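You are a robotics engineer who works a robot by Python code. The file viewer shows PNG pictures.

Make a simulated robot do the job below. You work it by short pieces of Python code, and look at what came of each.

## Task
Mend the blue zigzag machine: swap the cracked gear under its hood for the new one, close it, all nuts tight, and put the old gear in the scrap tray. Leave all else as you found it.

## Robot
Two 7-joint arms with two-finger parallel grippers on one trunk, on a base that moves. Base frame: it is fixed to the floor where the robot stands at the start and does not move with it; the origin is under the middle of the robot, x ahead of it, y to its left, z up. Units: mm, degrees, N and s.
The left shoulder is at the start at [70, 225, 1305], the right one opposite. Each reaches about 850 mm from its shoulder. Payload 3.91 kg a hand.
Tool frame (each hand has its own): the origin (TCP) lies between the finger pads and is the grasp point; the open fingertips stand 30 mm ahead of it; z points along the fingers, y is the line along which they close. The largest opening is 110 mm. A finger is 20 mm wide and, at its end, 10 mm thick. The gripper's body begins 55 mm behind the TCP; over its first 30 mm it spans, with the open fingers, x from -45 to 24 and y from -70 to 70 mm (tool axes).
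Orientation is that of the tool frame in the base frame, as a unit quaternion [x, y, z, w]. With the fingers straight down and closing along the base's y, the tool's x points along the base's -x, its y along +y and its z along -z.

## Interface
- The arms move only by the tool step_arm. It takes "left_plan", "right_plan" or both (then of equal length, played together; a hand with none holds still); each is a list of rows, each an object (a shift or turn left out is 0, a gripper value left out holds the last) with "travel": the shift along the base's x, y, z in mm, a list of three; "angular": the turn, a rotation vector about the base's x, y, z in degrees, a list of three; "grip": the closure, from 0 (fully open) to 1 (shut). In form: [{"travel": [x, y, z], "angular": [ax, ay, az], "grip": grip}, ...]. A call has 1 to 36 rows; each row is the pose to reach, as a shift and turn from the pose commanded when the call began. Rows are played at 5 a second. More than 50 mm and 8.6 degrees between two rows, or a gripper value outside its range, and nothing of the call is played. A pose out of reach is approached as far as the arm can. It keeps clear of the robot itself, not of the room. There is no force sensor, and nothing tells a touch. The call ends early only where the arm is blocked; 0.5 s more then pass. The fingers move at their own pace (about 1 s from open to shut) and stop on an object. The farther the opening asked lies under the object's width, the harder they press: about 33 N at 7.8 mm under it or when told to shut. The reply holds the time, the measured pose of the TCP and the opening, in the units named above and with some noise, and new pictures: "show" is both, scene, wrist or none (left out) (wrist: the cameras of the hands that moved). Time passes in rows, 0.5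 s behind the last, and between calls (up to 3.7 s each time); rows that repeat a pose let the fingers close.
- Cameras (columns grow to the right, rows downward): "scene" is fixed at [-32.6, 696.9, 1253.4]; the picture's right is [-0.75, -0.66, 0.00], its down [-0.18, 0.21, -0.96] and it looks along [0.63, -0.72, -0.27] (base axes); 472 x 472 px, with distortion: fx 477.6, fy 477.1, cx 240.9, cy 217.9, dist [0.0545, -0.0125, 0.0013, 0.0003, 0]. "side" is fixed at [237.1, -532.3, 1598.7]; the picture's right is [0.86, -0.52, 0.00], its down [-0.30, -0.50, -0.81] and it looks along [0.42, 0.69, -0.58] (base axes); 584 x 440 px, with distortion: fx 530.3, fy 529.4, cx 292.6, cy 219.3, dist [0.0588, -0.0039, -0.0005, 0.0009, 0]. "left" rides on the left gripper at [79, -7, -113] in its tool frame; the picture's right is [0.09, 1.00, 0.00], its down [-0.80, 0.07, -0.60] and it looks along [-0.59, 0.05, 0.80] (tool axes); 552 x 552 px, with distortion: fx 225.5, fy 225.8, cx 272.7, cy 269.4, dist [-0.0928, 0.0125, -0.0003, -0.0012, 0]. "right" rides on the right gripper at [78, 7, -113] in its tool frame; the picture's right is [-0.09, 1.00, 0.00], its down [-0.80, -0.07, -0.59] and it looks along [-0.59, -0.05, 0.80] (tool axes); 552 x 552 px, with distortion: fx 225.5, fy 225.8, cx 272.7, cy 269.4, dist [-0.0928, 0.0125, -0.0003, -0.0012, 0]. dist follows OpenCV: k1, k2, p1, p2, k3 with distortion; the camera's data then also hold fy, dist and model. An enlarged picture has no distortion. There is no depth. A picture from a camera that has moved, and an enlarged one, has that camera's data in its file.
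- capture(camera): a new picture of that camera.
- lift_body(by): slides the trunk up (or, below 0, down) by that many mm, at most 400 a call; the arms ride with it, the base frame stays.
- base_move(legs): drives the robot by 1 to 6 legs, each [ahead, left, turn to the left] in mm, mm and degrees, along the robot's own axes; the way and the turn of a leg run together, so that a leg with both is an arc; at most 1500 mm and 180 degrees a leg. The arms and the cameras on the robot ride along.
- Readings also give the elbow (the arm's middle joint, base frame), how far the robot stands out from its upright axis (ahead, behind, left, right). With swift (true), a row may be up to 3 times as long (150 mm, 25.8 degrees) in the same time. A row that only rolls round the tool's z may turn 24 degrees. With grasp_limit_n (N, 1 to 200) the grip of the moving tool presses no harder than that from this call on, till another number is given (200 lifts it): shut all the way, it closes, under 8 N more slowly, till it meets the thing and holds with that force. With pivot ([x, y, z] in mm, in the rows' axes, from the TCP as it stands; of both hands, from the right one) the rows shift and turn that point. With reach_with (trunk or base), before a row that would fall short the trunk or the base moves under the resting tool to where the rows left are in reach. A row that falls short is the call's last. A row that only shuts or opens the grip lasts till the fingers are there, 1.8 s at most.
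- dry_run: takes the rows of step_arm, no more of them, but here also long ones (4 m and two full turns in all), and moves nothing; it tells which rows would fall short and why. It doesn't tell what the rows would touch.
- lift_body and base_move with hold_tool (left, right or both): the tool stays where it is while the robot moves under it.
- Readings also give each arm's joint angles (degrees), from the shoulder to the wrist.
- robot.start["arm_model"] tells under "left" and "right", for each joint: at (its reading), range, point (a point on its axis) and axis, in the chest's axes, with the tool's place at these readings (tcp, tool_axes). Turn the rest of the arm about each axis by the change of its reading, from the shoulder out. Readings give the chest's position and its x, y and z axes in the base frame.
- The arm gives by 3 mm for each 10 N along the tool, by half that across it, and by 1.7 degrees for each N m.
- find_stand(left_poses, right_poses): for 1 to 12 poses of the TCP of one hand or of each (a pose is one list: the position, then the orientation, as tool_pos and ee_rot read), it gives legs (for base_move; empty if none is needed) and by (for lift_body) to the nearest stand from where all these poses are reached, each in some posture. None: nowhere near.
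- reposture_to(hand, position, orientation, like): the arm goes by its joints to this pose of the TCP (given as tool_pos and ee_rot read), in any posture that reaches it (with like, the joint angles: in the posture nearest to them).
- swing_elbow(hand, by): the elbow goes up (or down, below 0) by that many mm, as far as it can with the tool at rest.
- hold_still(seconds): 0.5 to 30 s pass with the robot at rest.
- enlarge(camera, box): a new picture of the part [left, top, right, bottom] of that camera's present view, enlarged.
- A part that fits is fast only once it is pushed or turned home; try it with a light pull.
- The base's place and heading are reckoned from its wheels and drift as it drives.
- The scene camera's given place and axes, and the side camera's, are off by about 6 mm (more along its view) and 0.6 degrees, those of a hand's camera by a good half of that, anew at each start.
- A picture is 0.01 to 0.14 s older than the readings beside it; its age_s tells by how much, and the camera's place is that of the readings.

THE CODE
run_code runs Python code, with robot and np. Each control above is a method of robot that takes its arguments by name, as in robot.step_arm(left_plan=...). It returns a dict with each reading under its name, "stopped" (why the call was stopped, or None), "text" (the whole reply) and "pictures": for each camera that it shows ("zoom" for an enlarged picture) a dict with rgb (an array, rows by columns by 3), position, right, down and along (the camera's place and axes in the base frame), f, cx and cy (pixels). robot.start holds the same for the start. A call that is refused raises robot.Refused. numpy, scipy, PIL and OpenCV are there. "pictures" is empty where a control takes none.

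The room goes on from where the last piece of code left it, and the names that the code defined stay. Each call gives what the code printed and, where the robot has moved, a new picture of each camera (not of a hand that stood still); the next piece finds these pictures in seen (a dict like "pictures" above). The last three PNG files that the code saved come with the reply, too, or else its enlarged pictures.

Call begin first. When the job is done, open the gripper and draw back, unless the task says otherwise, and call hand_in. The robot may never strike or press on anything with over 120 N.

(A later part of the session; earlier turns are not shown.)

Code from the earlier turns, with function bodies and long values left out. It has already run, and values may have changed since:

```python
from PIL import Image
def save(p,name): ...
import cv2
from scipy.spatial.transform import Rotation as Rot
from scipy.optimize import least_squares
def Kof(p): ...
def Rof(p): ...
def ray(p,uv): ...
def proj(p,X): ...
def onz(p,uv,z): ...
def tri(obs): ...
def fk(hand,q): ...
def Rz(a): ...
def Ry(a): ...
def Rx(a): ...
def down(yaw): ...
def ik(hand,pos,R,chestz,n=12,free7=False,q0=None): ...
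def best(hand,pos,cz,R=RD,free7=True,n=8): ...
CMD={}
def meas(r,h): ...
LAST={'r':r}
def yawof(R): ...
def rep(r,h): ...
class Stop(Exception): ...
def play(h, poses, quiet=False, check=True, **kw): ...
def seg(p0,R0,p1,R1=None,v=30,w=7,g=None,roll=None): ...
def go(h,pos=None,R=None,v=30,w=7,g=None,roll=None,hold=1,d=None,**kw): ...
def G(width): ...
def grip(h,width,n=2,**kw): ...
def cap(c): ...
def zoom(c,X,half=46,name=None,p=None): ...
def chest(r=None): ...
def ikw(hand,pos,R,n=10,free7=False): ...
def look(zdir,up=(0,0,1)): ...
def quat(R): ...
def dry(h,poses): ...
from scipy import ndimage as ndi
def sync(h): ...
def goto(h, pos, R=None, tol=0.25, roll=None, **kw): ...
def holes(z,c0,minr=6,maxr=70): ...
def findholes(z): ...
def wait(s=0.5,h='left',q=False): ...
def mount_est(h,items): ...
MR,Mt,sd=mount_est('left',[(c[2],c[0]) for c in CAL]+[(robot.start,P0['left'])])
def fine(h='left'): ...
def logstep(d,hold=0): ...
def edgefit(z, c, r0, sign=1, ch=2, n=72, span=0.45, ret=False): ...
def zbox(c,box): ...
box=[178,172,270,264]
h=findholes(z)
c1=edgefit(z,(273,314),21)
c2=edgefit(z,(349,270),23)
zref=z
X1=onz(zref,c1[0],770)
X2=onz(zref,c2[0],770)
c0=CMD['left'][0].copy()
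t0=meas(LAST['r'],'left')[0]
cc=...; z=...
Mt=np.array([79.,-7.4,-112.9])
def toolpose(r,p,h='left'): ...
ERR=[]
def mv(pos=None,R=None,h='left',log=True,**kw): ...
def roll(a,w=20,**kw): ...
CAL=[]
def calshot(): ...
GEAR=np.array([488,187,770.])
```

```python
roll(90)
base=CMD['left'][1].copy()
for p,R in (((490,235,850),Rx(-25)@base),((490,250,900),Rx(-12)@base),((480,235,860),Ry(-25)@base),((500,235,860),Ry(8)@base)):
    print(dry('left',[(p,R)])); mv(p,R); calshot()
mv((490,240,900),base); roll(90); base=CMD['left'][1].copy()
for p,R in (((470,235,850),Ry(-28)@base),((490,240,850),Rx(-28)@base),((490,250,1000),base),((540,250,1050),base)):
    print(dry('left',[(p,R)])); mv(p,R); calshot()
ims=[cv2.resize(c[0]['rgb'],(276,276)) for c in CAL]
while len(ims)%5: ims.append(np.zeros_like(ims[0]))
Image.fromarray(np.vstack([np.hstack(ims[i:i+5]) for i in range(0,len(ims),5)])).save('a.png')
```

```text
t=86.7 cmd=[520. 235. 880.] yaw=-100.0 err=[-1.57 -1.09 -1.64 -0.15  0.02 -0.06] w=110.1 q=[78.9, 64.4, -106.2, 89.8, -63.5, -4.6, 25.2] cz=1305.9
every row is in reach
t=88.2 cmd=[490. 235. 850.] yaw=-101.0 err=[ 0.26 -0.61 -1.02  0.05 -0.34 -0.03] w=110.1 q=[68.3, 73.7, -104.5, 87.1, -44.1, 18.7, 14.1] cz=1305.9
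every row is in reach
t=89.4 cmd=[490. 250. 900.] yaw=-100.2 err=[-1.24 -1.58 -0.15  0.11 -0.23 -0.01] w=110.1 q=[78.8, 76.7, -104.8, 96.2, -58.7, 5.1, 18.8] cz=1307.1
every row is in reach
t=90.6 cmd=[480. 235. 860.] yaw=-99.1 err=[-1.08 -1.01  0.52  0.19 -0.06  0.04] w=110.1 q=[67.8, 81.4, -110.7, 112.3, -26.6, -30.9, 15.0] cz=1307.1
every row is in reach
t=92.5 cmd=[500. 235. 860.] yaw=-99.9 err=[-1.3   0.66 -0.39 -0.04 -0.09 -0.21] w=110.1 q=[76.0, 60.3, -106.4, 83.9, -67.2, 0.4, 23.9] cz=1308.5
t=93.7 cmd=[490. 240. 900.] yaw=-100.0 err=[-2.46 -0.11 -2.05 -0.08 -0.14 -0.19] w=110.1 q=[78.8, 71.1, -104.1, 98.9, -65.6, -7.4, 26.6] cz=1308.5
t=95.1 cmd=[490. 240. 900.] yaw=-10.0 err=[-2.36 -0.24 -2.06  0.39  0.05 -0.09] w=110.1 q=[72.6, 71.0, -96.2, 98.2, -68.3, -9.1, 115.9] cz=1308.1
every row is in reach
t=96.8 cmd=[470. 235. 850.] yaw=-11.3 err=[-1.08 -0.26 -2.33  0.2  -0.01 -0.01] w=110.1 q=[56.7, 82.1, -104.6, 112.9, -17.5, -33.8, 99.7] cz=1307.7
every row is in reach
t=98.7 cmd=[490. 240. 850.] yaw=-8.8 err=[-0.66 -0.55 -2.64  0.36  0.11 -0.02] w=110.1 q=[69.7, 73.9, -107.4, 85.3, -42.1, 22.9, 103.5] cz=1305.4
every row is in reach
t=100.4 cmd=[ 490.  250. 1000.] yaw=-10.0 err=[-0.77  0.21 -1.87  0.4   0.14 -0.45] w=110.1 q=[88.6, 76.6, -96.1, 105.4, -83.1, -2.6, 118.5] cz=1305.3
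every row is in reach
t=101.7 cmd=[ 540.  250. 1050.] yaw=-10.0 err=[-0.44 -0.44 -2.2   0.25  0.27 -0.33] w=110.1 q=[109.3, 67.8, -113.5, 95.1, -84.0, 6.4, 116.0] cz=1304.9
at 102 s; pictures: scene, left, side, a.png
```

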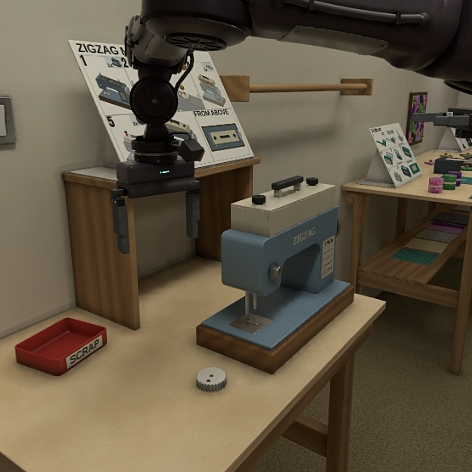

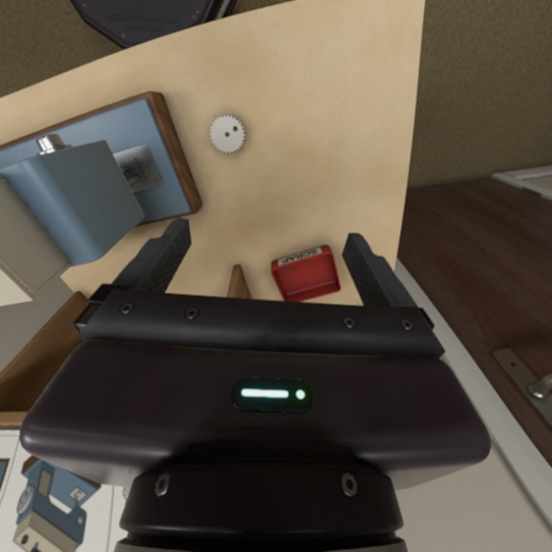

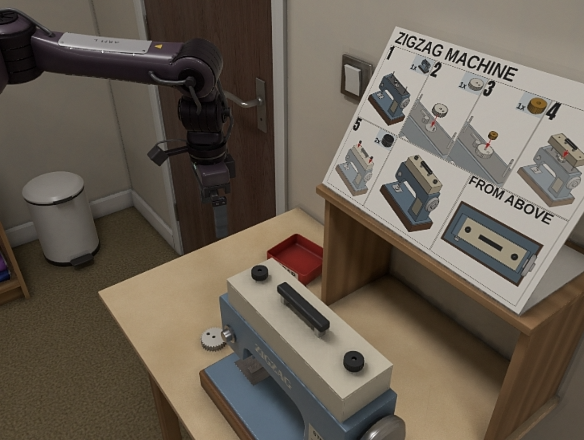

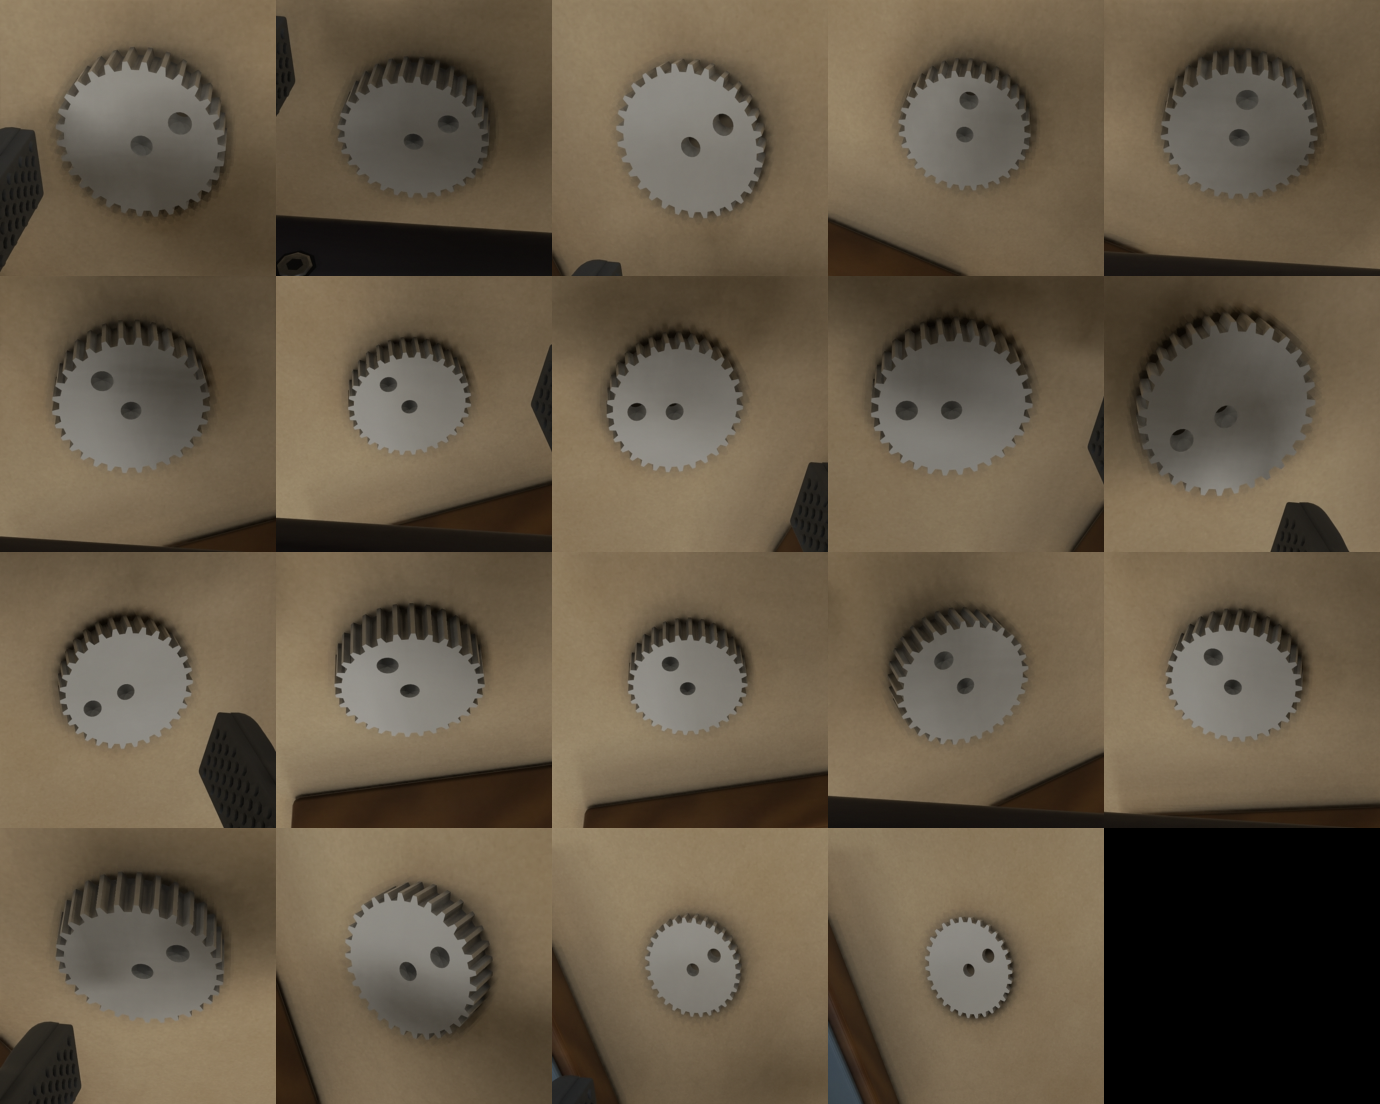

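```python
g=[((141,146),(180,123)),((413,142),(448,124)),((690,147),(723,125)),((964,134),(969,100)),((1239,137),(1247,99)),
((131,410),(102,381)),((409,407),(388,384)),((674,411),(637,412)),((951,410),(906,410)),((1226,417),(1182,440)),
((125,692),(92,708)),((409,691),(387,665)),((687,689),(670,664)),((965,686),(944,660)),((1233,687),(1213,657)),
((142,971),(177,953)),((407,971),(439,957)),((692,970),(714,955)),((969,970),(988,955))]
OBS=[]
for (z,r,c),gg in zip(CAL,g):
    dist=np.dot(GEAR-z['position'],z['along']); r0=z['f']*3.5/dist
    es=[edgefit(z,(np.array(a)%276)*2+0.5,r0,ch=None) for a in gg]
    OBS.append((z,r,[e[0] for e in es])); print([(e[0].round(1),(e[1]*dist/z['f']).round(2),round(e[2],2)) for e in es])
def campose(z,r,x):
    tp,tR=toolpose(r,z)
    return tp+tR@(Mt+x[:3]), tR@Rot.from_rotvec(x[3:6],degrees=True).as_matrix()@MR
def resid(x):
    out=[]
    for z,r,uv in OBS:
        o,Rc=campose(z,r,x)
        for X,u in zip((x[6:9],x[9:12]),uv):
            c=Rc.T@(X-o); out+=list((c[:2]/c[2]-(u-[z['cx'],z['cy']])/z['f'])*c[2])
    return np.r_[np.array(out)/0.6,x[:3]/3.5,x[3:6]/0.35]
s=least_squares(resid,np.r_[np.zeros(6),488,187,770,482,200,770]); XC=s.x
print(s.x); print(np.sqrt(np.diag(np.linalg.inv(s.jac.T@s.jac)))); print((s.fun[:-6]*0.6).reshape(-1,4))
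print(np.mean(ERR,0),np.std(ERR,0))
```

```text
[(array([282.6, 291. ]), array([3.2 , 3.72]), np.float64(0.08)), (array([359.4, 246.4]), array([3.6 , 3.99]), np.float64(0.05))]
[(array([274.8, 283. ]), array([2.87, 3.64]), np.float64(0.05)), (array([344.2, 247.9]), array([3.19, 3.91]), np.float64(0.05))]
[(array([276.9, 293.6]), array([3.44, 4.02]), np.float64(0.04)), (array([1486. , 1560.7]), array([259.5 , 332.85]), np.float64(0.03))]
[(array([273. , 268.7]), array([3.24, 3.63]), np.float64(0.03)), (array([281.4, 200.9]), array([3.67, 4.01]), np.float64(0.04))]
[(array([270., 275.]), array([3.05, 3.62]), np.float64(0.04)), (array([285.8, 199.4]), array([-3.99,  3.53]), np.float64(0.05))]
[(array([261.6, 268.9]), array([3.11, 3.65]), np.float64(0.04)), (array([203.8, 209.9]), array([3.52, 4.  ]), np.float64(0.04))]
[(array([266.4, 261.1]), array([2.97, 3.62]), np.float64(0.03)), (array([224.4, 216.6]), array([3.33, 3.91]), np.float64(0.03))]
[(array([244.8, 270.9]), array([3.36, 3.68]), np.float64(0.04)), (array([169.3, 271.4]), array([3.6 , 3.84]), np.float64(0.03))]
[(array([246.6, 268. ]), array([3.18, 3.67]), np.float64(0.04)), (array([157. , 268.7]), array([3.38, 3.86]), np.float64(0.04))]
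[(array([243.3, 281.3]), array([3.37, 3.85]), np.float64(0.14)), (array([154.9, 328.4]), array([3.49, 3.87]), np.float64(0.08))]
[(array([251.1, 279.5]), array([3.2, 3.7]), np.float64(0.03)), (array([184.8, 312.8]), array([3.31, 3.78]), np.float64(0.03))]
[(array([267.4, 277.4]), array([2.45, 3.6 ]), np.float64(0.03)), (array([222.8, 226.7]), array([2.9 , 4.05]), np.float64(0.05))]
[(array([270.9, 272.9]), array([2.97, 3.58]), np.float64(0.02)), (array([236.3, 223.7]), array([3.39, 3.94]), np.float64(0.02))]
[(array([274.6, 267.6]), array([3.01, 3.63]), np.float64(0.04)), (array([231.2, 216.7]), array([3.49, 4.02]), np.float64(0.04))]
[(array([257.3, 270. ]), array([3.04, 3.62]), np.float64(0.03)), (array([218.4, 209.7]), array([3.41, 3.95]), np.float64(0.03))]
[(array([284.3, 286.4]), array([2.48, 3.75]), np.float64(0.04)), (array([355.2, 250.9]), array([2.88, 4.03]), np.float64(0.04))]
[(array([263.6, 286.4]), array([2.84, 3.71]), np.float64(0.04)), (array([327.4, 258.3]), array([3.3, 4.1]), np.float64(0.05))]
[(array([281.1, 283.3]), array([3.42, 3.86]), np.float64(0.02)), (array([323.7, 254.8]), array([3.73, 4.16]), np.float64(0.02))]
[(array([281.2, 284. ]), array([3.48, 4.22]), np.float64(0.03)), (array([320., 255.]), array([3.76, 4.55]), np.float64(0.03))]
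[-81.15   7.57 118.74   0.64  15.64   1.8  488.44 215.89 798.44 486.3  231.46 857.71]
[0.16 0.13 0.63 0.09 0.1  0.21 0.16 0.24 0.68 0.16 0.16 0.58]
[[ -3.62  -6.38   3.22  -1.49]
 [  2.62  29.15  10.06  45.37]
 [ -9.48 -30.63 -10.89 -41.02]
 [ -0.79  -5.71  -0.24  -8.  ]
 [ 18.03  -0.42  25.72   1.07]
 [ -0.66  -6.84  -6.66  -5.93]
 [ 14.53  13.97  15.59  18.98]
 [ -3.74  -9.61 -10.81  -6.64]
 [ -7.41   0.8  -19.28  10.95]
 [ 11.3  -20.45   6.96 -11.14]
 [  6.13  12.5    3.05  25.91]
 [ -2.51 -13.01  -3.59   5.96]
 [ -0.19  -5.12  -0.86   2.28]
 [ -9.49   1.71   5.69  -0.24]
 [ -0.69   1.65 -11.46   3.95]
 [ -9.46  -8.65  -0.78  19.43]
 [  3.82  -8.09 -12.15  -3.07]
 [ -1.15   9.27  -1.1    5.67]
 [  0.97  -0.63  -0.6  -14.56]]
[-1.13 -0.09 -1.04  0.01  0.03 -0.12] [0.93 0.79 0.89 0.2  0.17 0.16]
at 102 s; pictures: none, as the robot has not moved
```

```python
z=OBS[2][0]; e=edgefit(z,(342,250),21,span=0.3); print(e); OBS[2][2][1]=e[0]
s=least_squares(resid,np.r_[np.zeros(6),488,187,770,482,200,770]); XC=s.x
print(s.x); print(np.sqrt(np.diag(np.linalg.inv(s.jac.T@s.jac)))); print((s.fun[:-6]*0.6).reshape(-1,4))
```

```text
(array([341.6 , 249.16]), array([19.94, 22.8 ]), np.float64(0.04530001181236343))
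[  0.07   1.95   0.44  -0.24  -0.46  -0.14 488.94 189.95 773.59 482.46 203.58 773.58]
[0.78 0.55 0.77 0.1  0.13 0.2  0.21 0.26 0.63 0.18 0.22 0.63]
[[-0.52 -0.41 -0.47 -0.48]
 [ 0.81 -0.41  0.77 -0.4 ]
 [ 0.65 -0.54  0.66 -0.56]
 [ 0.15  0.18  0.14  0.14]
 [ 0.61  0.1   0.62  0.12]
 [-0.42 -0.14 -0.4  -0.11]
 [-0.09  0.65 -0.07  0.64]
 [ 0.34 -0.65  0.32 -0.66]
 [ 0.6   0.53  0.68  0.53]
 [-0.55  0.03 -0.52  0.01]
 [-0.02 -0.43 -0.01 -0.42]
 [-0.63  0.2  -0.6   0.24]
 [ 0.   -0.06 -0.01 -0.09]
 [-0.52 -0.4  -0.48 -0.38]
 [ 0.29  0.24  0.29  0.28]
 [-0.57  0.73 -0.56  0.69]
 [ 0.05  0.16  0.09  0.18]
 [-0.96  0.02 -0.92 -0.04]
 [ 0.62  0.24  0.66  0.24]]
at 102 s; pictures: none, as the robot has not moved
```

```python
CMD['left'][0]=CMD['left'][0]+np.array([-1.1,-0.1,-1.0]); ERR.clear()
def fixcam(z,r=None):
    r=r or LAST['r']; o,Rc=campose(z,r,XC); z=dict(z)
    z['tool']=toolpose(r,z); z['position']=o; z['right'],z['down'],z['along']=Rc.T; return z
def ccap(): return fixcam(cap('left'))
def czoom(X,half=46,name=None): return fixcam(zoom('left',X,half,name))
print(dry('left',[((540,230,1130),down(-10)),((520,27,1130),down(-10))]))
mv((540,230,1130)); mv((520,27,1130))
NL=np.array([516,27,1053.]); NR=np.array([540,-184,1053.])
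VL=[czoom(NL,46,'a.png')]; F=[ccap()]
roll(-90); VL.append(czoom(NL,46,'b.png')); F.append(ccap())
roll(-90); VL.append(czoom(NL,46,'c.png')); F.append(ccap())
```

```text
every row is in reach
t=103.0 cmd=[ 540.  230. 1130.] yaw=-10.0 err=[ 0.76  0.56 -0.05  0.35  0.12 -0.38] w=110.1 q=[135.0, 59.5, -133.8, 97.3, -84.3, 20.3, 120.1] cz=1304.7
t=105.8 cmd=[ 520.   27. 1130.] yaw=-10.0 err=[-1.35  0.39  0.11  0.35  0.17 -0.34] w=110.1 q=[124.9, 35.7, -119.7, 102.2, -76.7, 25.3, 151.9] cz=1303.0
t=107.3 cmd=[ 520.   27. 1130.] yaw=-100.0 err=[ 0.08 -0.4   0.17  0.28  0.21 -0.28] w=110.1 q=[132.2, 32.1, -129.9, 103.7, -67.5, 30.3, 65.2] cz=1303.4
t=109.2 cmd=[ 520.   27. 1130.] yaw=170.0 err=[ 0.02 -0.2   0.44 -0.11 -0.01 -0.07] w=110.1 q=[131.7, 32.6, -129.3, 103.7, -67.9, 29.8, -24.9] cz=1303.5
at 109 s; pictures: scene, right, left, side, a.png, b.png, c.png
```

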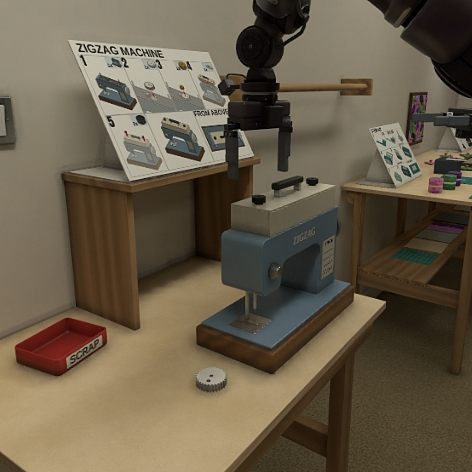

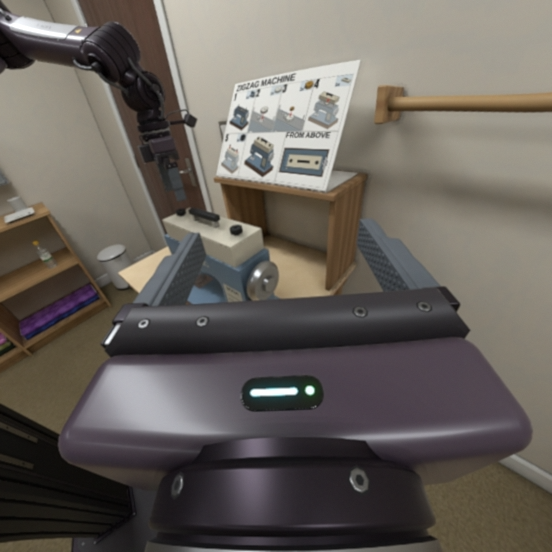

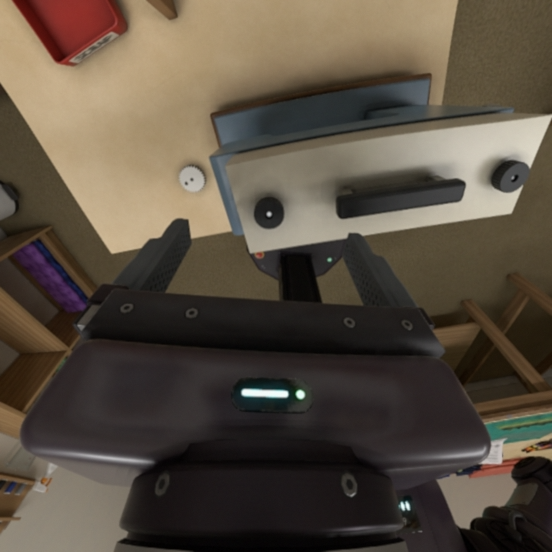

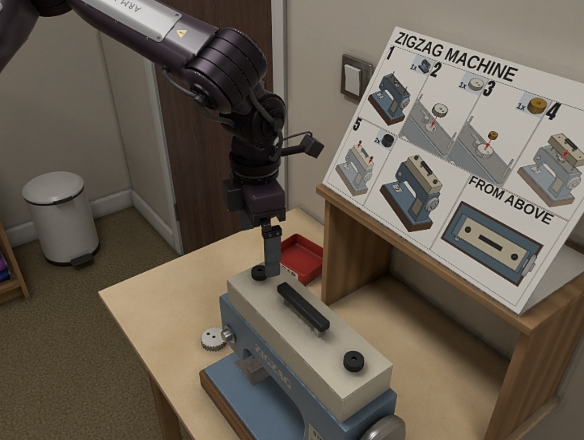

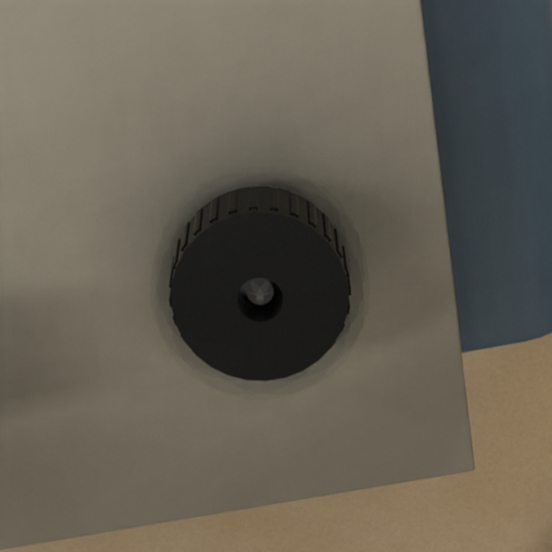

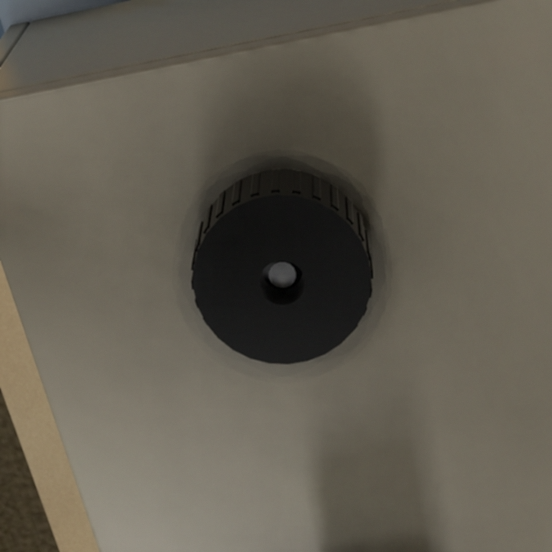

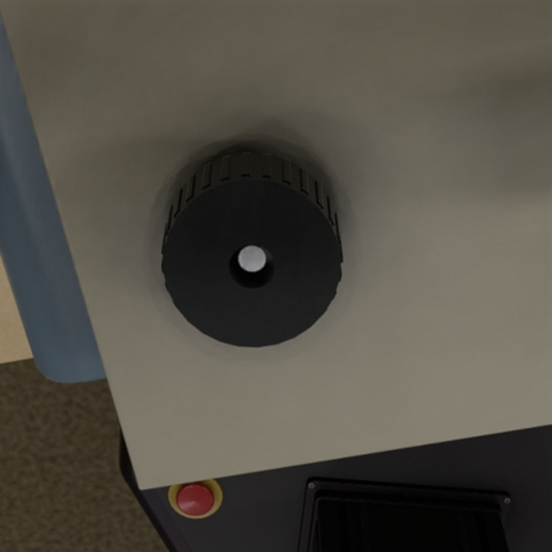

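```python
roll(-90); VL.append(czoom(NL,46)); F.append(ccap())
print(dry('left',[((540,-184,1135),CMD['left'][1])]))
mv((530,-80,1140)); F.append(ccap()); mv((540,-184,1135))
VR=[czoom(NR,46)]; F.append(ccap())
for i in range(3):
    roll(90); VR.append(czoom(NR,46)); F.append(ccap())
def contour(z,X,th=None):
    b=ndi.gaussian_filter(z['rgb'].mean(2),0.8); uv=proj(z,X)[0]
    th=th or 58
    lab,n=ndi.label(ndi.binary_opening(ndi.binary_fill_holes(b<th),iterations=3)); m=lab==lab[int(uv[1]),int(uv[0])]
    c=max(cv2.findContours(m.astype(np.uint8),cv2.RETR_EXTERNAL,cv2.CHAIN_APPROX_NONE)[0],key=len)[:,0,:].astype(float)
    return c[::4]
TH=np.arange(72)*2*np.pi/72
def circ(c,r,z=None): return np.c_[c[0]+r*np.cos(TH),c[1]+r*np.sin(TH),np.full(72,c[2] if z is None else z)]
def hull_d(P,pts):
    H=cv2.convexHull(P.astype(np.float32),returnPoints=False)[:,0]; Q=P[H]; E=np.roll(Q,-1,0)-Q
    N=np.c_[E[:,1],-E[:,0]]/np.linalg.norm(E,axis=1)[:,None]
    if np.dot(N[0],Q[0]-Q.mean(0))<0: N=-N
    return ((pts[:,None,:]-Q[None])*N[None]).sum(2).max(1)
def fitcyl(views,X,r=14,h=12,conts=None):
    cs=conts or [contour(z,X) for z in views]
    def f(x): return np.concatenate([hull_d(proj(z,np.vstack([circ(x[:3],x[3]),circ(x[:3],x[3],x[2]-x[4])])),c) for z,c in zip(views,cs)])
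    s=least_squares(f,np.r_[X,r,h],loss='soft_l1',f_scale=3); return s.x,np.sqrt(np.mean(s.fun**2))
print(fitcyl(VL,NL)); print(fitcyl(VR,NR))
Image.fromarray(np.vstack([np.hstack([v['rgb'] for v in VR[:2]]),np.hstack([v['rgb'] for v in VR[2:]])])).save('a.png')
save(F[4],'b.png')
```

```text
t=110.9 cmd=[ 520.   27. 1130.] yaw=80.0 err=[-0.29 -1.44  0.17  0.12  0.32 -0.08] w=110.1 q=[132.3, 31.6, -130.5, 103.6, -66.8, 30.7, -114.5] cz=1305.1
every row is in reach
t=112.4 cmd=[ 530.  -80. 1140.] yaw=80.0 err=[ 0.64  2.79 -0.61  0.15  0.34 -0.01] w=110.1 q=[126.5, 15.1, -123.7, 90.2, -67.2, 35.2, -108.3] cz=1305.1
t=113.9 cmd=[ 540. -184. 1135.] yaw=80.0 err=[ 0.68  2.37  0.03  0.08  0.45 -0.01] w=110.1 q=[121.2, -4.3, -123.4, 68.8, -67.9, 41.8, -107.9] cz=1305.7
t=115.4 cmd=[ 540. -184. 1135.] yaw=170.0 err=[-0.06 -0.32  0.97 -0.13  0.11  0.08] w=110.1 q=[118.8, -3.2, -119.1, 67.5, -72.5, 38.1, -20.5] cz=1303.5
t=117.1 cmd=[ 540. -184. 1135.] yaw=-100.0 err=[ 0.9  -0.31 -1.05  0.14 -0.01  0.01] w=110.1 q=[118.8, -3.5, -119.7, 67.5, -72.1, 38.1, 69.6] cz=1306.5
t=118.6 cmd=[ 540. -184. 1135.] yaw=-10.0 err=[ 0.84 -0.77  1.04  0.26  0.21 -0.02] w=110.1 q=[117.6, -3.4, -117.4, 66.1, -75.2, 36.7, 157.8] cz=1306.0
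(array([ 519.61,   27.48, 1057.16,   13.61,   14.59]), np.float64(2.7606472131347575))
(array([ 541.01, -187.15, 1058.78,   13.63,   14.43]), np.float64(3.330376983466226))
at 119 s; pictures: scene, left, side, a.png, b.png
```

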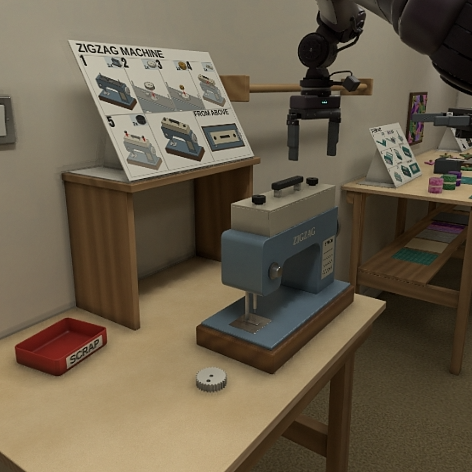

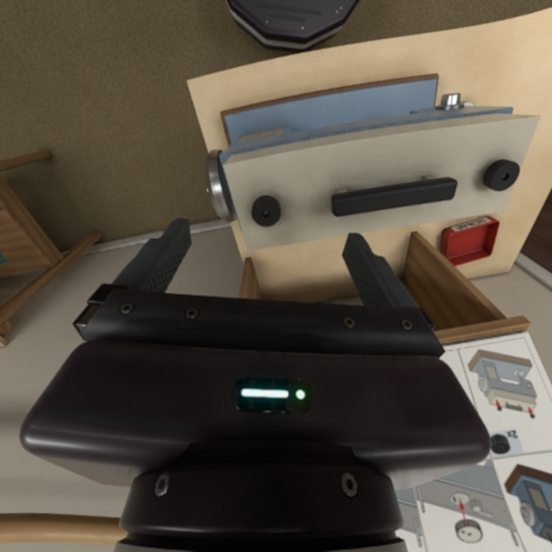

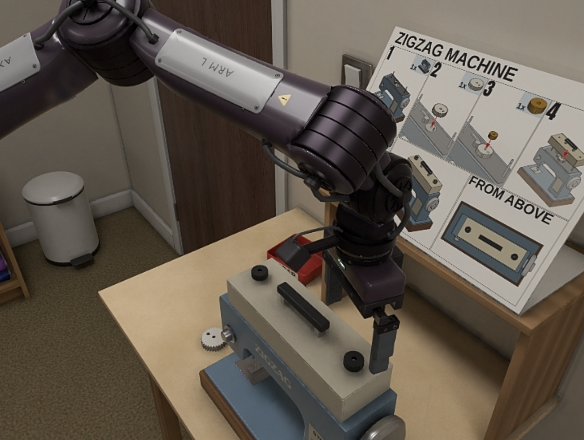

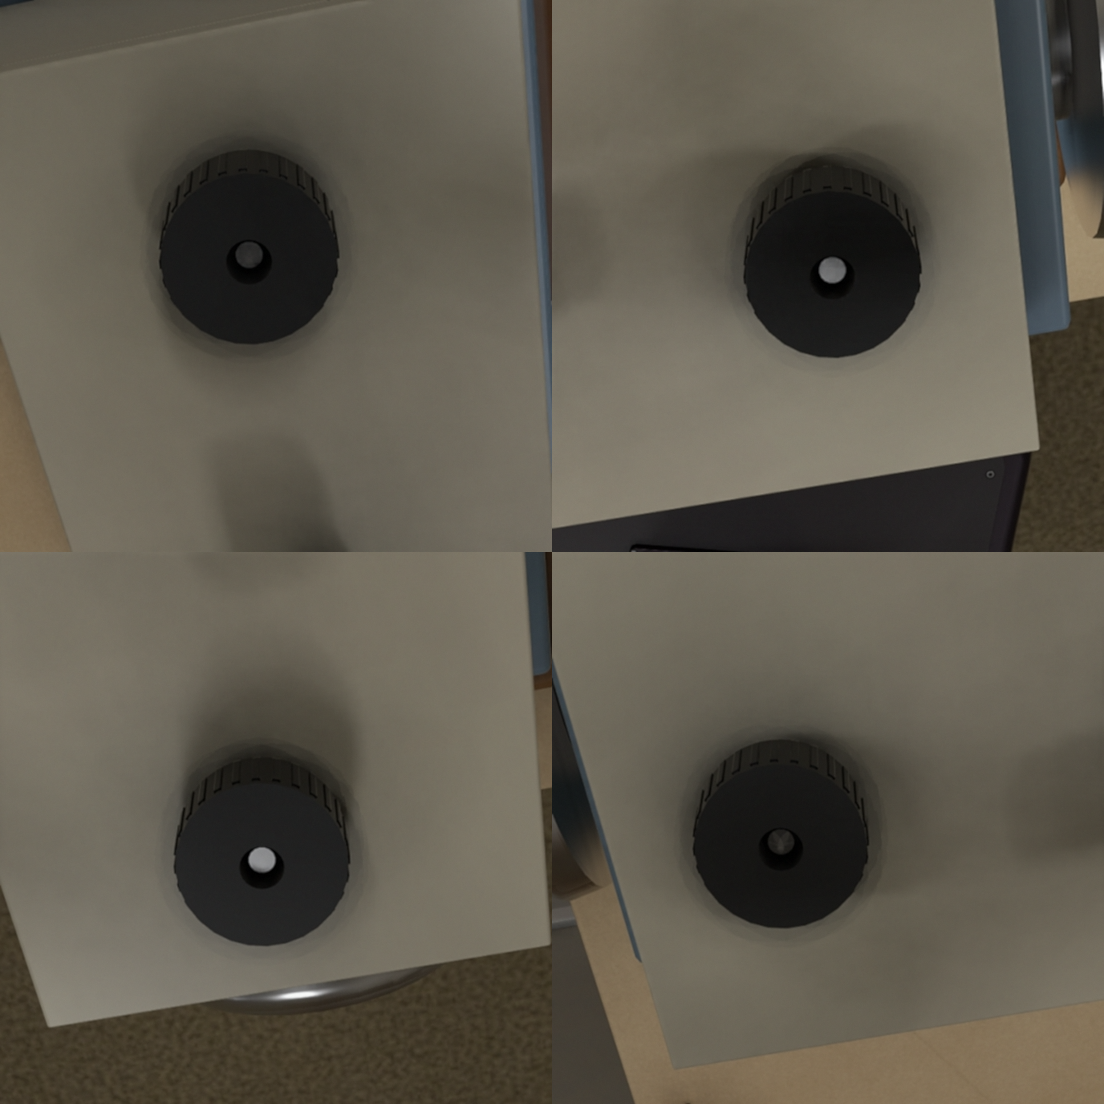

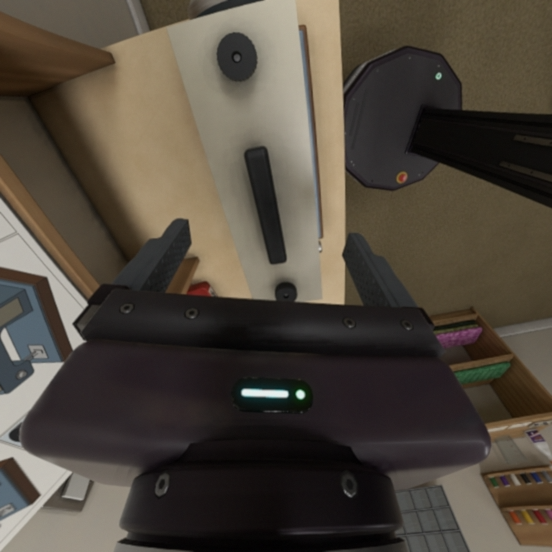

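```python
def tips(V,gs,r0=14):
    ob=[]
    for z,g in zip(V,gs):
        e=edgefit(z,g,r0,sign=-1,ch=None,span=0.3); ob.append((z,e[0])); print('  ',e)
    return tri(ob)
save(VL[3],'a.png')
print(tips(VL[:3],[(259,291),(282,274),(252,259)]))
print(tips(VR,[(249,254),(832-552,270),(261,860-552),(780-552,842-552)]))
print('hood BL',tri([(VL[0],(475,470)),(F[2],(229,155))]))
print('hood FL',tri([(VL[2],(139,489)),(F[-1],(539,116))]))
print('hood FR',tri([(VR[1],(1039-552,449)),(VR[2],(49,1026-552)),(F[-1],(225,155))]))
print('hood BR',tri([(VR[3],(675-552,1069-552)),(F[4],(168,25))]))
print('handle R end',tri([(F[4],(256,150)),(F[-1],(333,207)),(F[2],(463,191))]))
print('handle L end',tri([(F[4],(278,262)),(F[-1],(456,191)),(F[2],(338,209))]))
Rob=look((0.72,0.69,0))
print(dry('right',[((390,-320,1030),Rob)]))
mv((390,-400,1100),Rob,h='right',g=1.0); mv((390,-320,1030),h='right')
z=zoom('right',NR,46,'b.png')
```

```text
(array([259.08, 290.64]), array([13.33, 14.35]), np.float64(0.12880671912914154))
   (array([281.89, 274.26]), array([12.67, 13.78]), np.float64(0.08358383916431156))
   (array([251.64, 258.27]), array([13.01, 13.78]), np.float64(0.04781502701100093))
(array([ 519.  ,   27.34, 1055.41]), array([0.18, 0.25, 0.1 ]))
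   (array([248.68, 254.41]), array([13.03, 13.56]), np.float64(0.06718205763298579))
   (array([279.92, 269.67]), array([12.98, 13.55]), np.float64(0.05277399074667566))
   (array([261.54, 307.44]), array([12.56, 13.51]), np.float64(0.03317271509939623))
   (array([228.51, 289.44]), array([12.29, 13.22]), np.float64(0.04564266676064421))
(array([ 540.79, -187.41, 1057.38]), array([0.18, 0.1 , 0.36, 0.48]))
hood BL (array([ 566.76,   60.27, 1031.66]), array([2.42, 2.42]))
hood FL (array([ 473.19,   51.68, 1044.44]), array([0.42, 0.42]))
hood FR (array([ 495.91, -221.53, 1037.91]), array([0.31, 3.47, 3.47]))
hood BR (array([ 585.57, -211.44, 1048.87]), array([0.2, 0.2]))
handle R end (array([ 535.41, -131.01, 1072.31]), array([1.  , 0.79, 0.72]))
handle L end (array([ 526.36,  -28.77, 1072.82]), array([0.72, 0.71, 0.06]))
every row is in reach
right t=119.9 pos=[ 388.8 -398.3 1098.8] dpos=[-1.2  1.7 -1.2] yaw=35.8 drot=[ 0.2  -0.27 -0.22] w=0.2 q=[-46.3, 60.0, 24.8, 118.5, -14.5, 39.4, -129.7] cz=1306.0 
right t=121.3 pos=[ 389.9 -318.4 1030.4] dpos=[-0.1  1.6  0.4] yaw=48.5 drot=[ 0.27 -0.24  0.06] w=0.2 q=[-33.1, 57.6, -2.4, 117.8, -9.1, 31.8, -141.3] cz=1306.0
at 121 s; pictures: scene, right, side, a.png, b.png
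```

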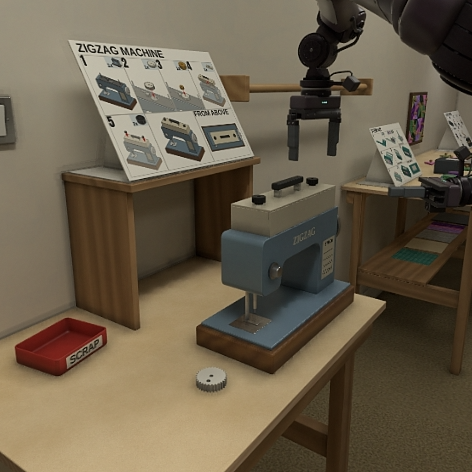

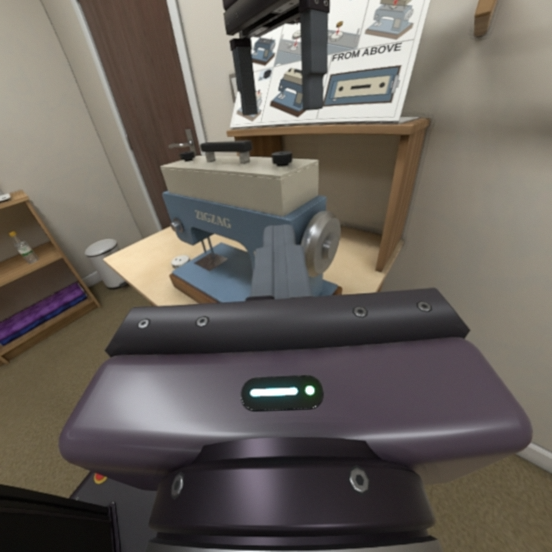

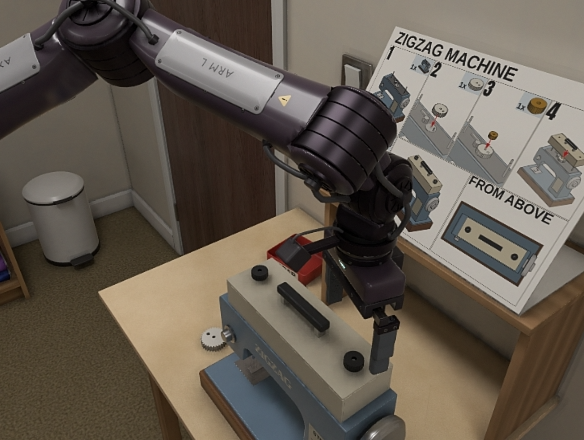

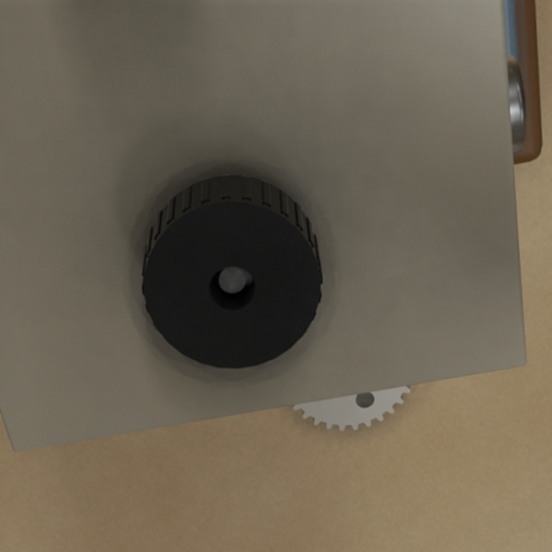

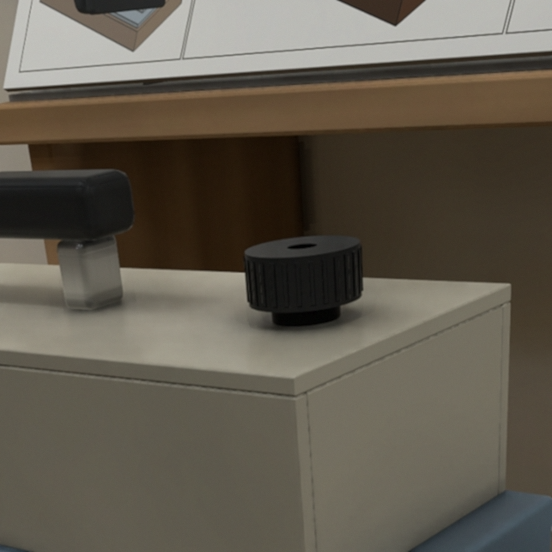

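```python
SL=np.array([519.2,27.4]); SR=np.array([540.9,-187.3])
R_ref0=zoom('right',NR,46)
mv((SR[0],SR[1],1110),g=G(44))
roll(-312)
mv((SR[0],SR[1],1090),v=10); mv((SR[0],SR[1],1076),v=5)
def mark(z,pts,name=None,col=(255,0,0),gain=1.0,im=None):
    im=np.clip(z['rgb'].astype(float)*gain,0,255).astype(np.uint8).copy() if im is None else im
    for u,v in proj(z,pts): cv2.circle(im,(int(round(u*4)),int(round(v*4))),5,col,-1,cv2.LINE_AA,2)
    if name: Image.fromarray(im).save(name)
    return im
z=czoom((SR[0],SR[1],1055),60); tp,tR=z['tool']; w=LAST['r']['left_width']
fp=[tp+tR@np.array([x,y*w/2,zz]) for x in(-10,10) for y in(-1,1) for zz in (30,20)]
mark(z,np.vstack([fp,circ((SR[0],SR[1],1058),13.3)[::4]]),'a.png',gain=1.6)
zoom('right',NR,46,'b.png');
```

```text
t=122.8 cmd=[ 540.9 -187.3 1110. ] yaw=-10.0 err=[-0.35 -1.1  -0.06  0.2   0.22 -0.34] w=44.2 q=[114.5, -3.9, -117.6, 65.8, -73.4, 33.9, 158.6] cz=1306.0
t=126.4 cmd=[ 540.9 -187.3 1110. ] yaw=38.0 err=[-0.43 -0.03  0.53  0.36 -0.01 -0.14] w=44.2 q=[124.5, -7.8, -133.3, 72.7, -52.4, 46.0, -139.2] cz=1306.3
t=127.4 cmd=[ 540.9 -187.3 1090. ] yaw=38.0 err=[-0.98  1.01 -1.03  0.41  0.06  0.14] w=44.2 q=[122.2, -7.7, -133.7, 73.1, -51.4, 43.6, -138.2] cz=1306.3
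t=128.4 cmd=[ 540.9 -187.3 1076. ] yaw=38.0 err=[-0.67 -0.43 -1.5   0.35  0.13  0.18] w=44.2 q=[120.6, -8.1, -134.2, 72.7, -50.7, 42.3, -137.9] cz=1306.3
at 129 s; pictures: scene, left, side, a.png, b.png
```

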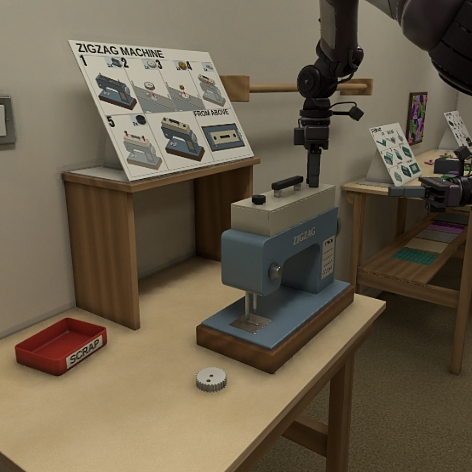

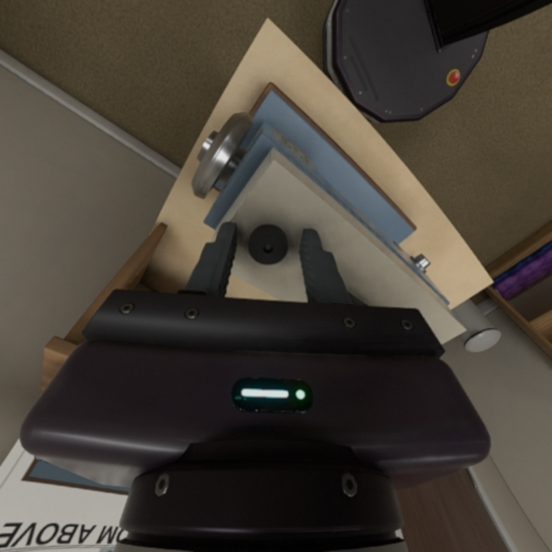

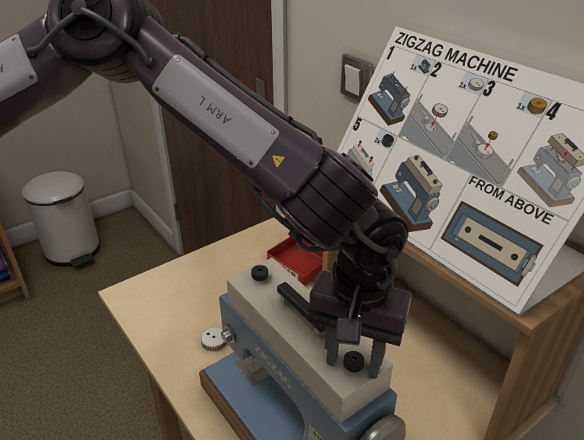

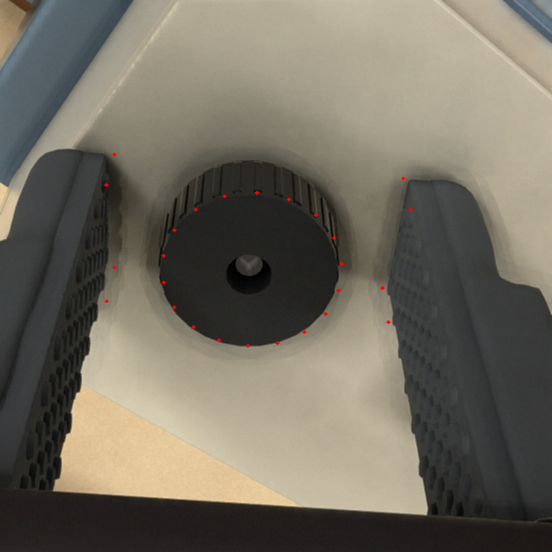

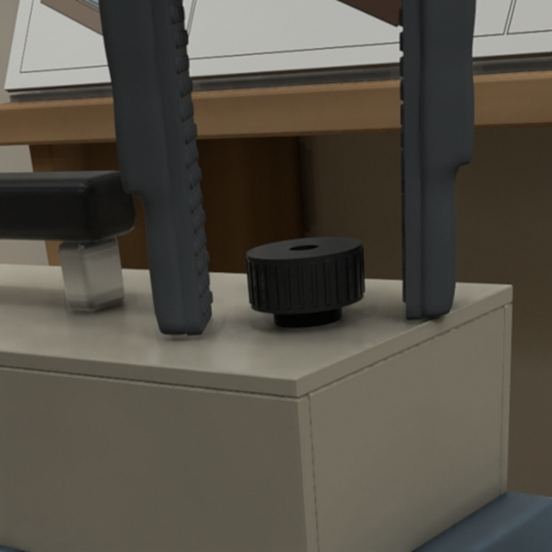

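```python
mv((SR[0]+0.3,SR[1],1078.5))
mv(g=1.0,hold=4)
za=zoom('right',NR,46)
roll(4,w=2); roll(6,w=3); roll(10,w=5)
zb=zoom('right',NR,46)
Image.fromarray(np.clip(np.hstack([za['rgb'],zb['rgb']])*1.6,0,255).astype(np.uint8)).save('a.png')
```

```text
t=129.3 cmd=[ 541.2 -187.3 1078.5] yaw=38.0 err=[ 0.92 -0.04 -1.13  0.39  0.04  0.07] w=44.2 q=[120.8, -8.1, -134.2, 72.5, -50.8, 42.7, -138.1] cz=1306.3
t=131.1 cmd=[ 541.2 -187.3 1078.5] yaw=38.0 err=[ 0.5  -0.14 -1.01  0.18 -0.11 -0.31] w=23.1 q=[121.0, -7.9, -134.1, 73.0, -50.6, 42.4, -138.3] cz=1306.3
t=132.0 cmd=[ 541.2 -187.3 1078.5] yaw=42.0 err=[ 0.16  0.11 -1.04 -0.01  0.08 -0.22] w=23.1 q=[119.6, -7.0, -131.9, 72.0, -53.8, 41.1, -136.5] cz=1306.2
t=132.9 cmd=[ 541.2 -187.3 1078.5] yaw=48.0 err=[ 0.76 -0.12 -1.02  0.03  0.1  -0.33] w=23.1 q=[118.9, -6.7, -130.8, 71.5, -55.4, 40.5, -131.8] cz=1306.2
t=133.8 cmd=[ 541.2 -187.3 1078.5] yaw=58.0 err=[ 0.26  0.74 -1.    0.06  0.12 -0.06] w=23.1 q=[117.7, -6.1, -128.9, 70.7, -58.2, 39.2, -123.4] cz=1306.2
at 134 s; pictures: scene, left, side, a.png
```

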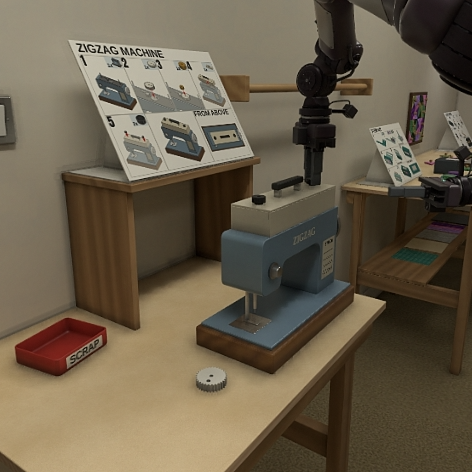

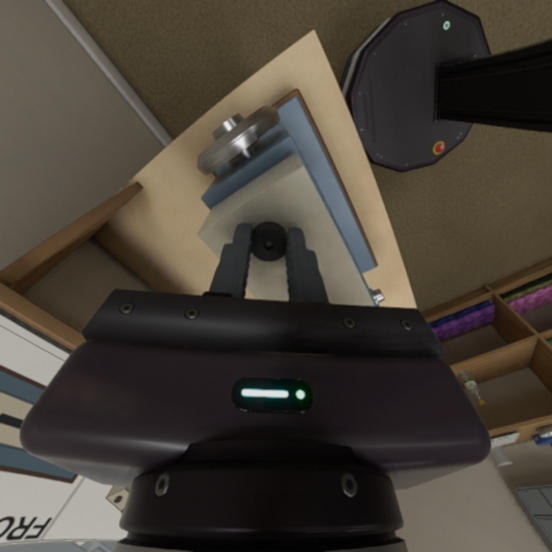

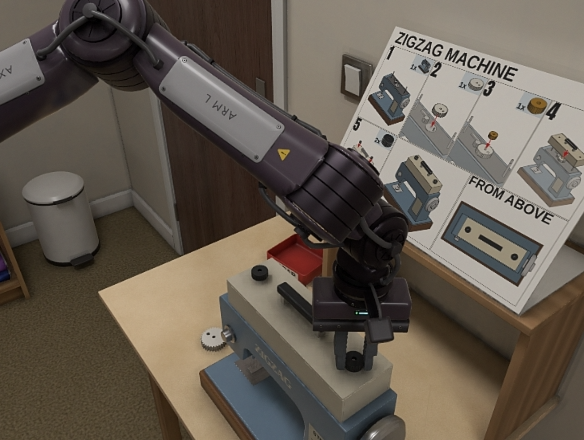

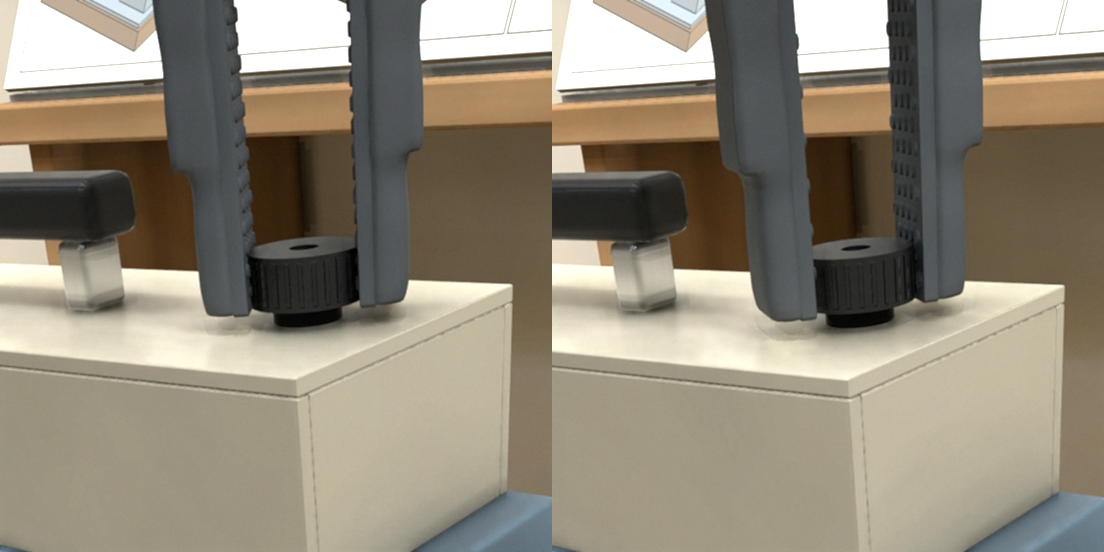

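```python
def side_by(ims,name,gain=1.5):
    Image.fromarray(np.clip(np.hstack([i['rgb'] if isinstance(i,dict) else i for i in ims]).astype(float)*gain,0,255).astype(np.uint8)).save(name)
HB=[222,195,314,287]
h0=zbox('left',HB)
roll(146,w=15); mv(d=(0,0,0.5)); h1=zbox('left',HB); roll(146,w=15); h2=zbox('left',HB)
zc=zoom('right',NR,46)
mv(g=G(42),hold=3)
zd=zoom('right',NR,46)
side_by([h0,h1,h2],'a.png',2); side_by([za,zc,zd],'b.png')
```

```text
t=136.3 cmd=[ 541.2 -187.3 1078.5] yaw=-156.0 err=[-0.21 -0.03 -0.51 -0.27  0.08 -0.13] w=23.0 q=[110.5, -2.7, -116.4, 66.5, -72.4, 29.5, 13.1] cz=1303.9
t=137.0 cmd=[ 541.2 -187.3 1079. ] yaw=-156.0 err=[-0.2  -0.05 -1.03 -0.24  0.07 -0.14] w=23.0 q=[110.5, -2.7, -116.4, 66.5, -72.5, 29.5, 13.1] cz=1303.9
t=139.5 cmd=[ 541.2 -187.3 1079. ] yaw=-10.0 err=[ 0.5   0.14 -0.19  0.02 -0.01 -0.17] w=23.0 q=[108.0, -2.4, -113.0, 64.7, -76.0, 26.1, 156.8] cz=1305.4
t=140.9 cmd=[ 541.2 -187.3 1079. ] yaw=-10.0 err=[ 0.27  0.41 -0.54  0.17  0.12 -0.13] w=42.0 q=[107.9, -2.4, -113.0, 64.7, -76.0, 26.1, 156.8] cz=1305.3
at 141 s; pictures: scene, left, side, a.png, b.png
```

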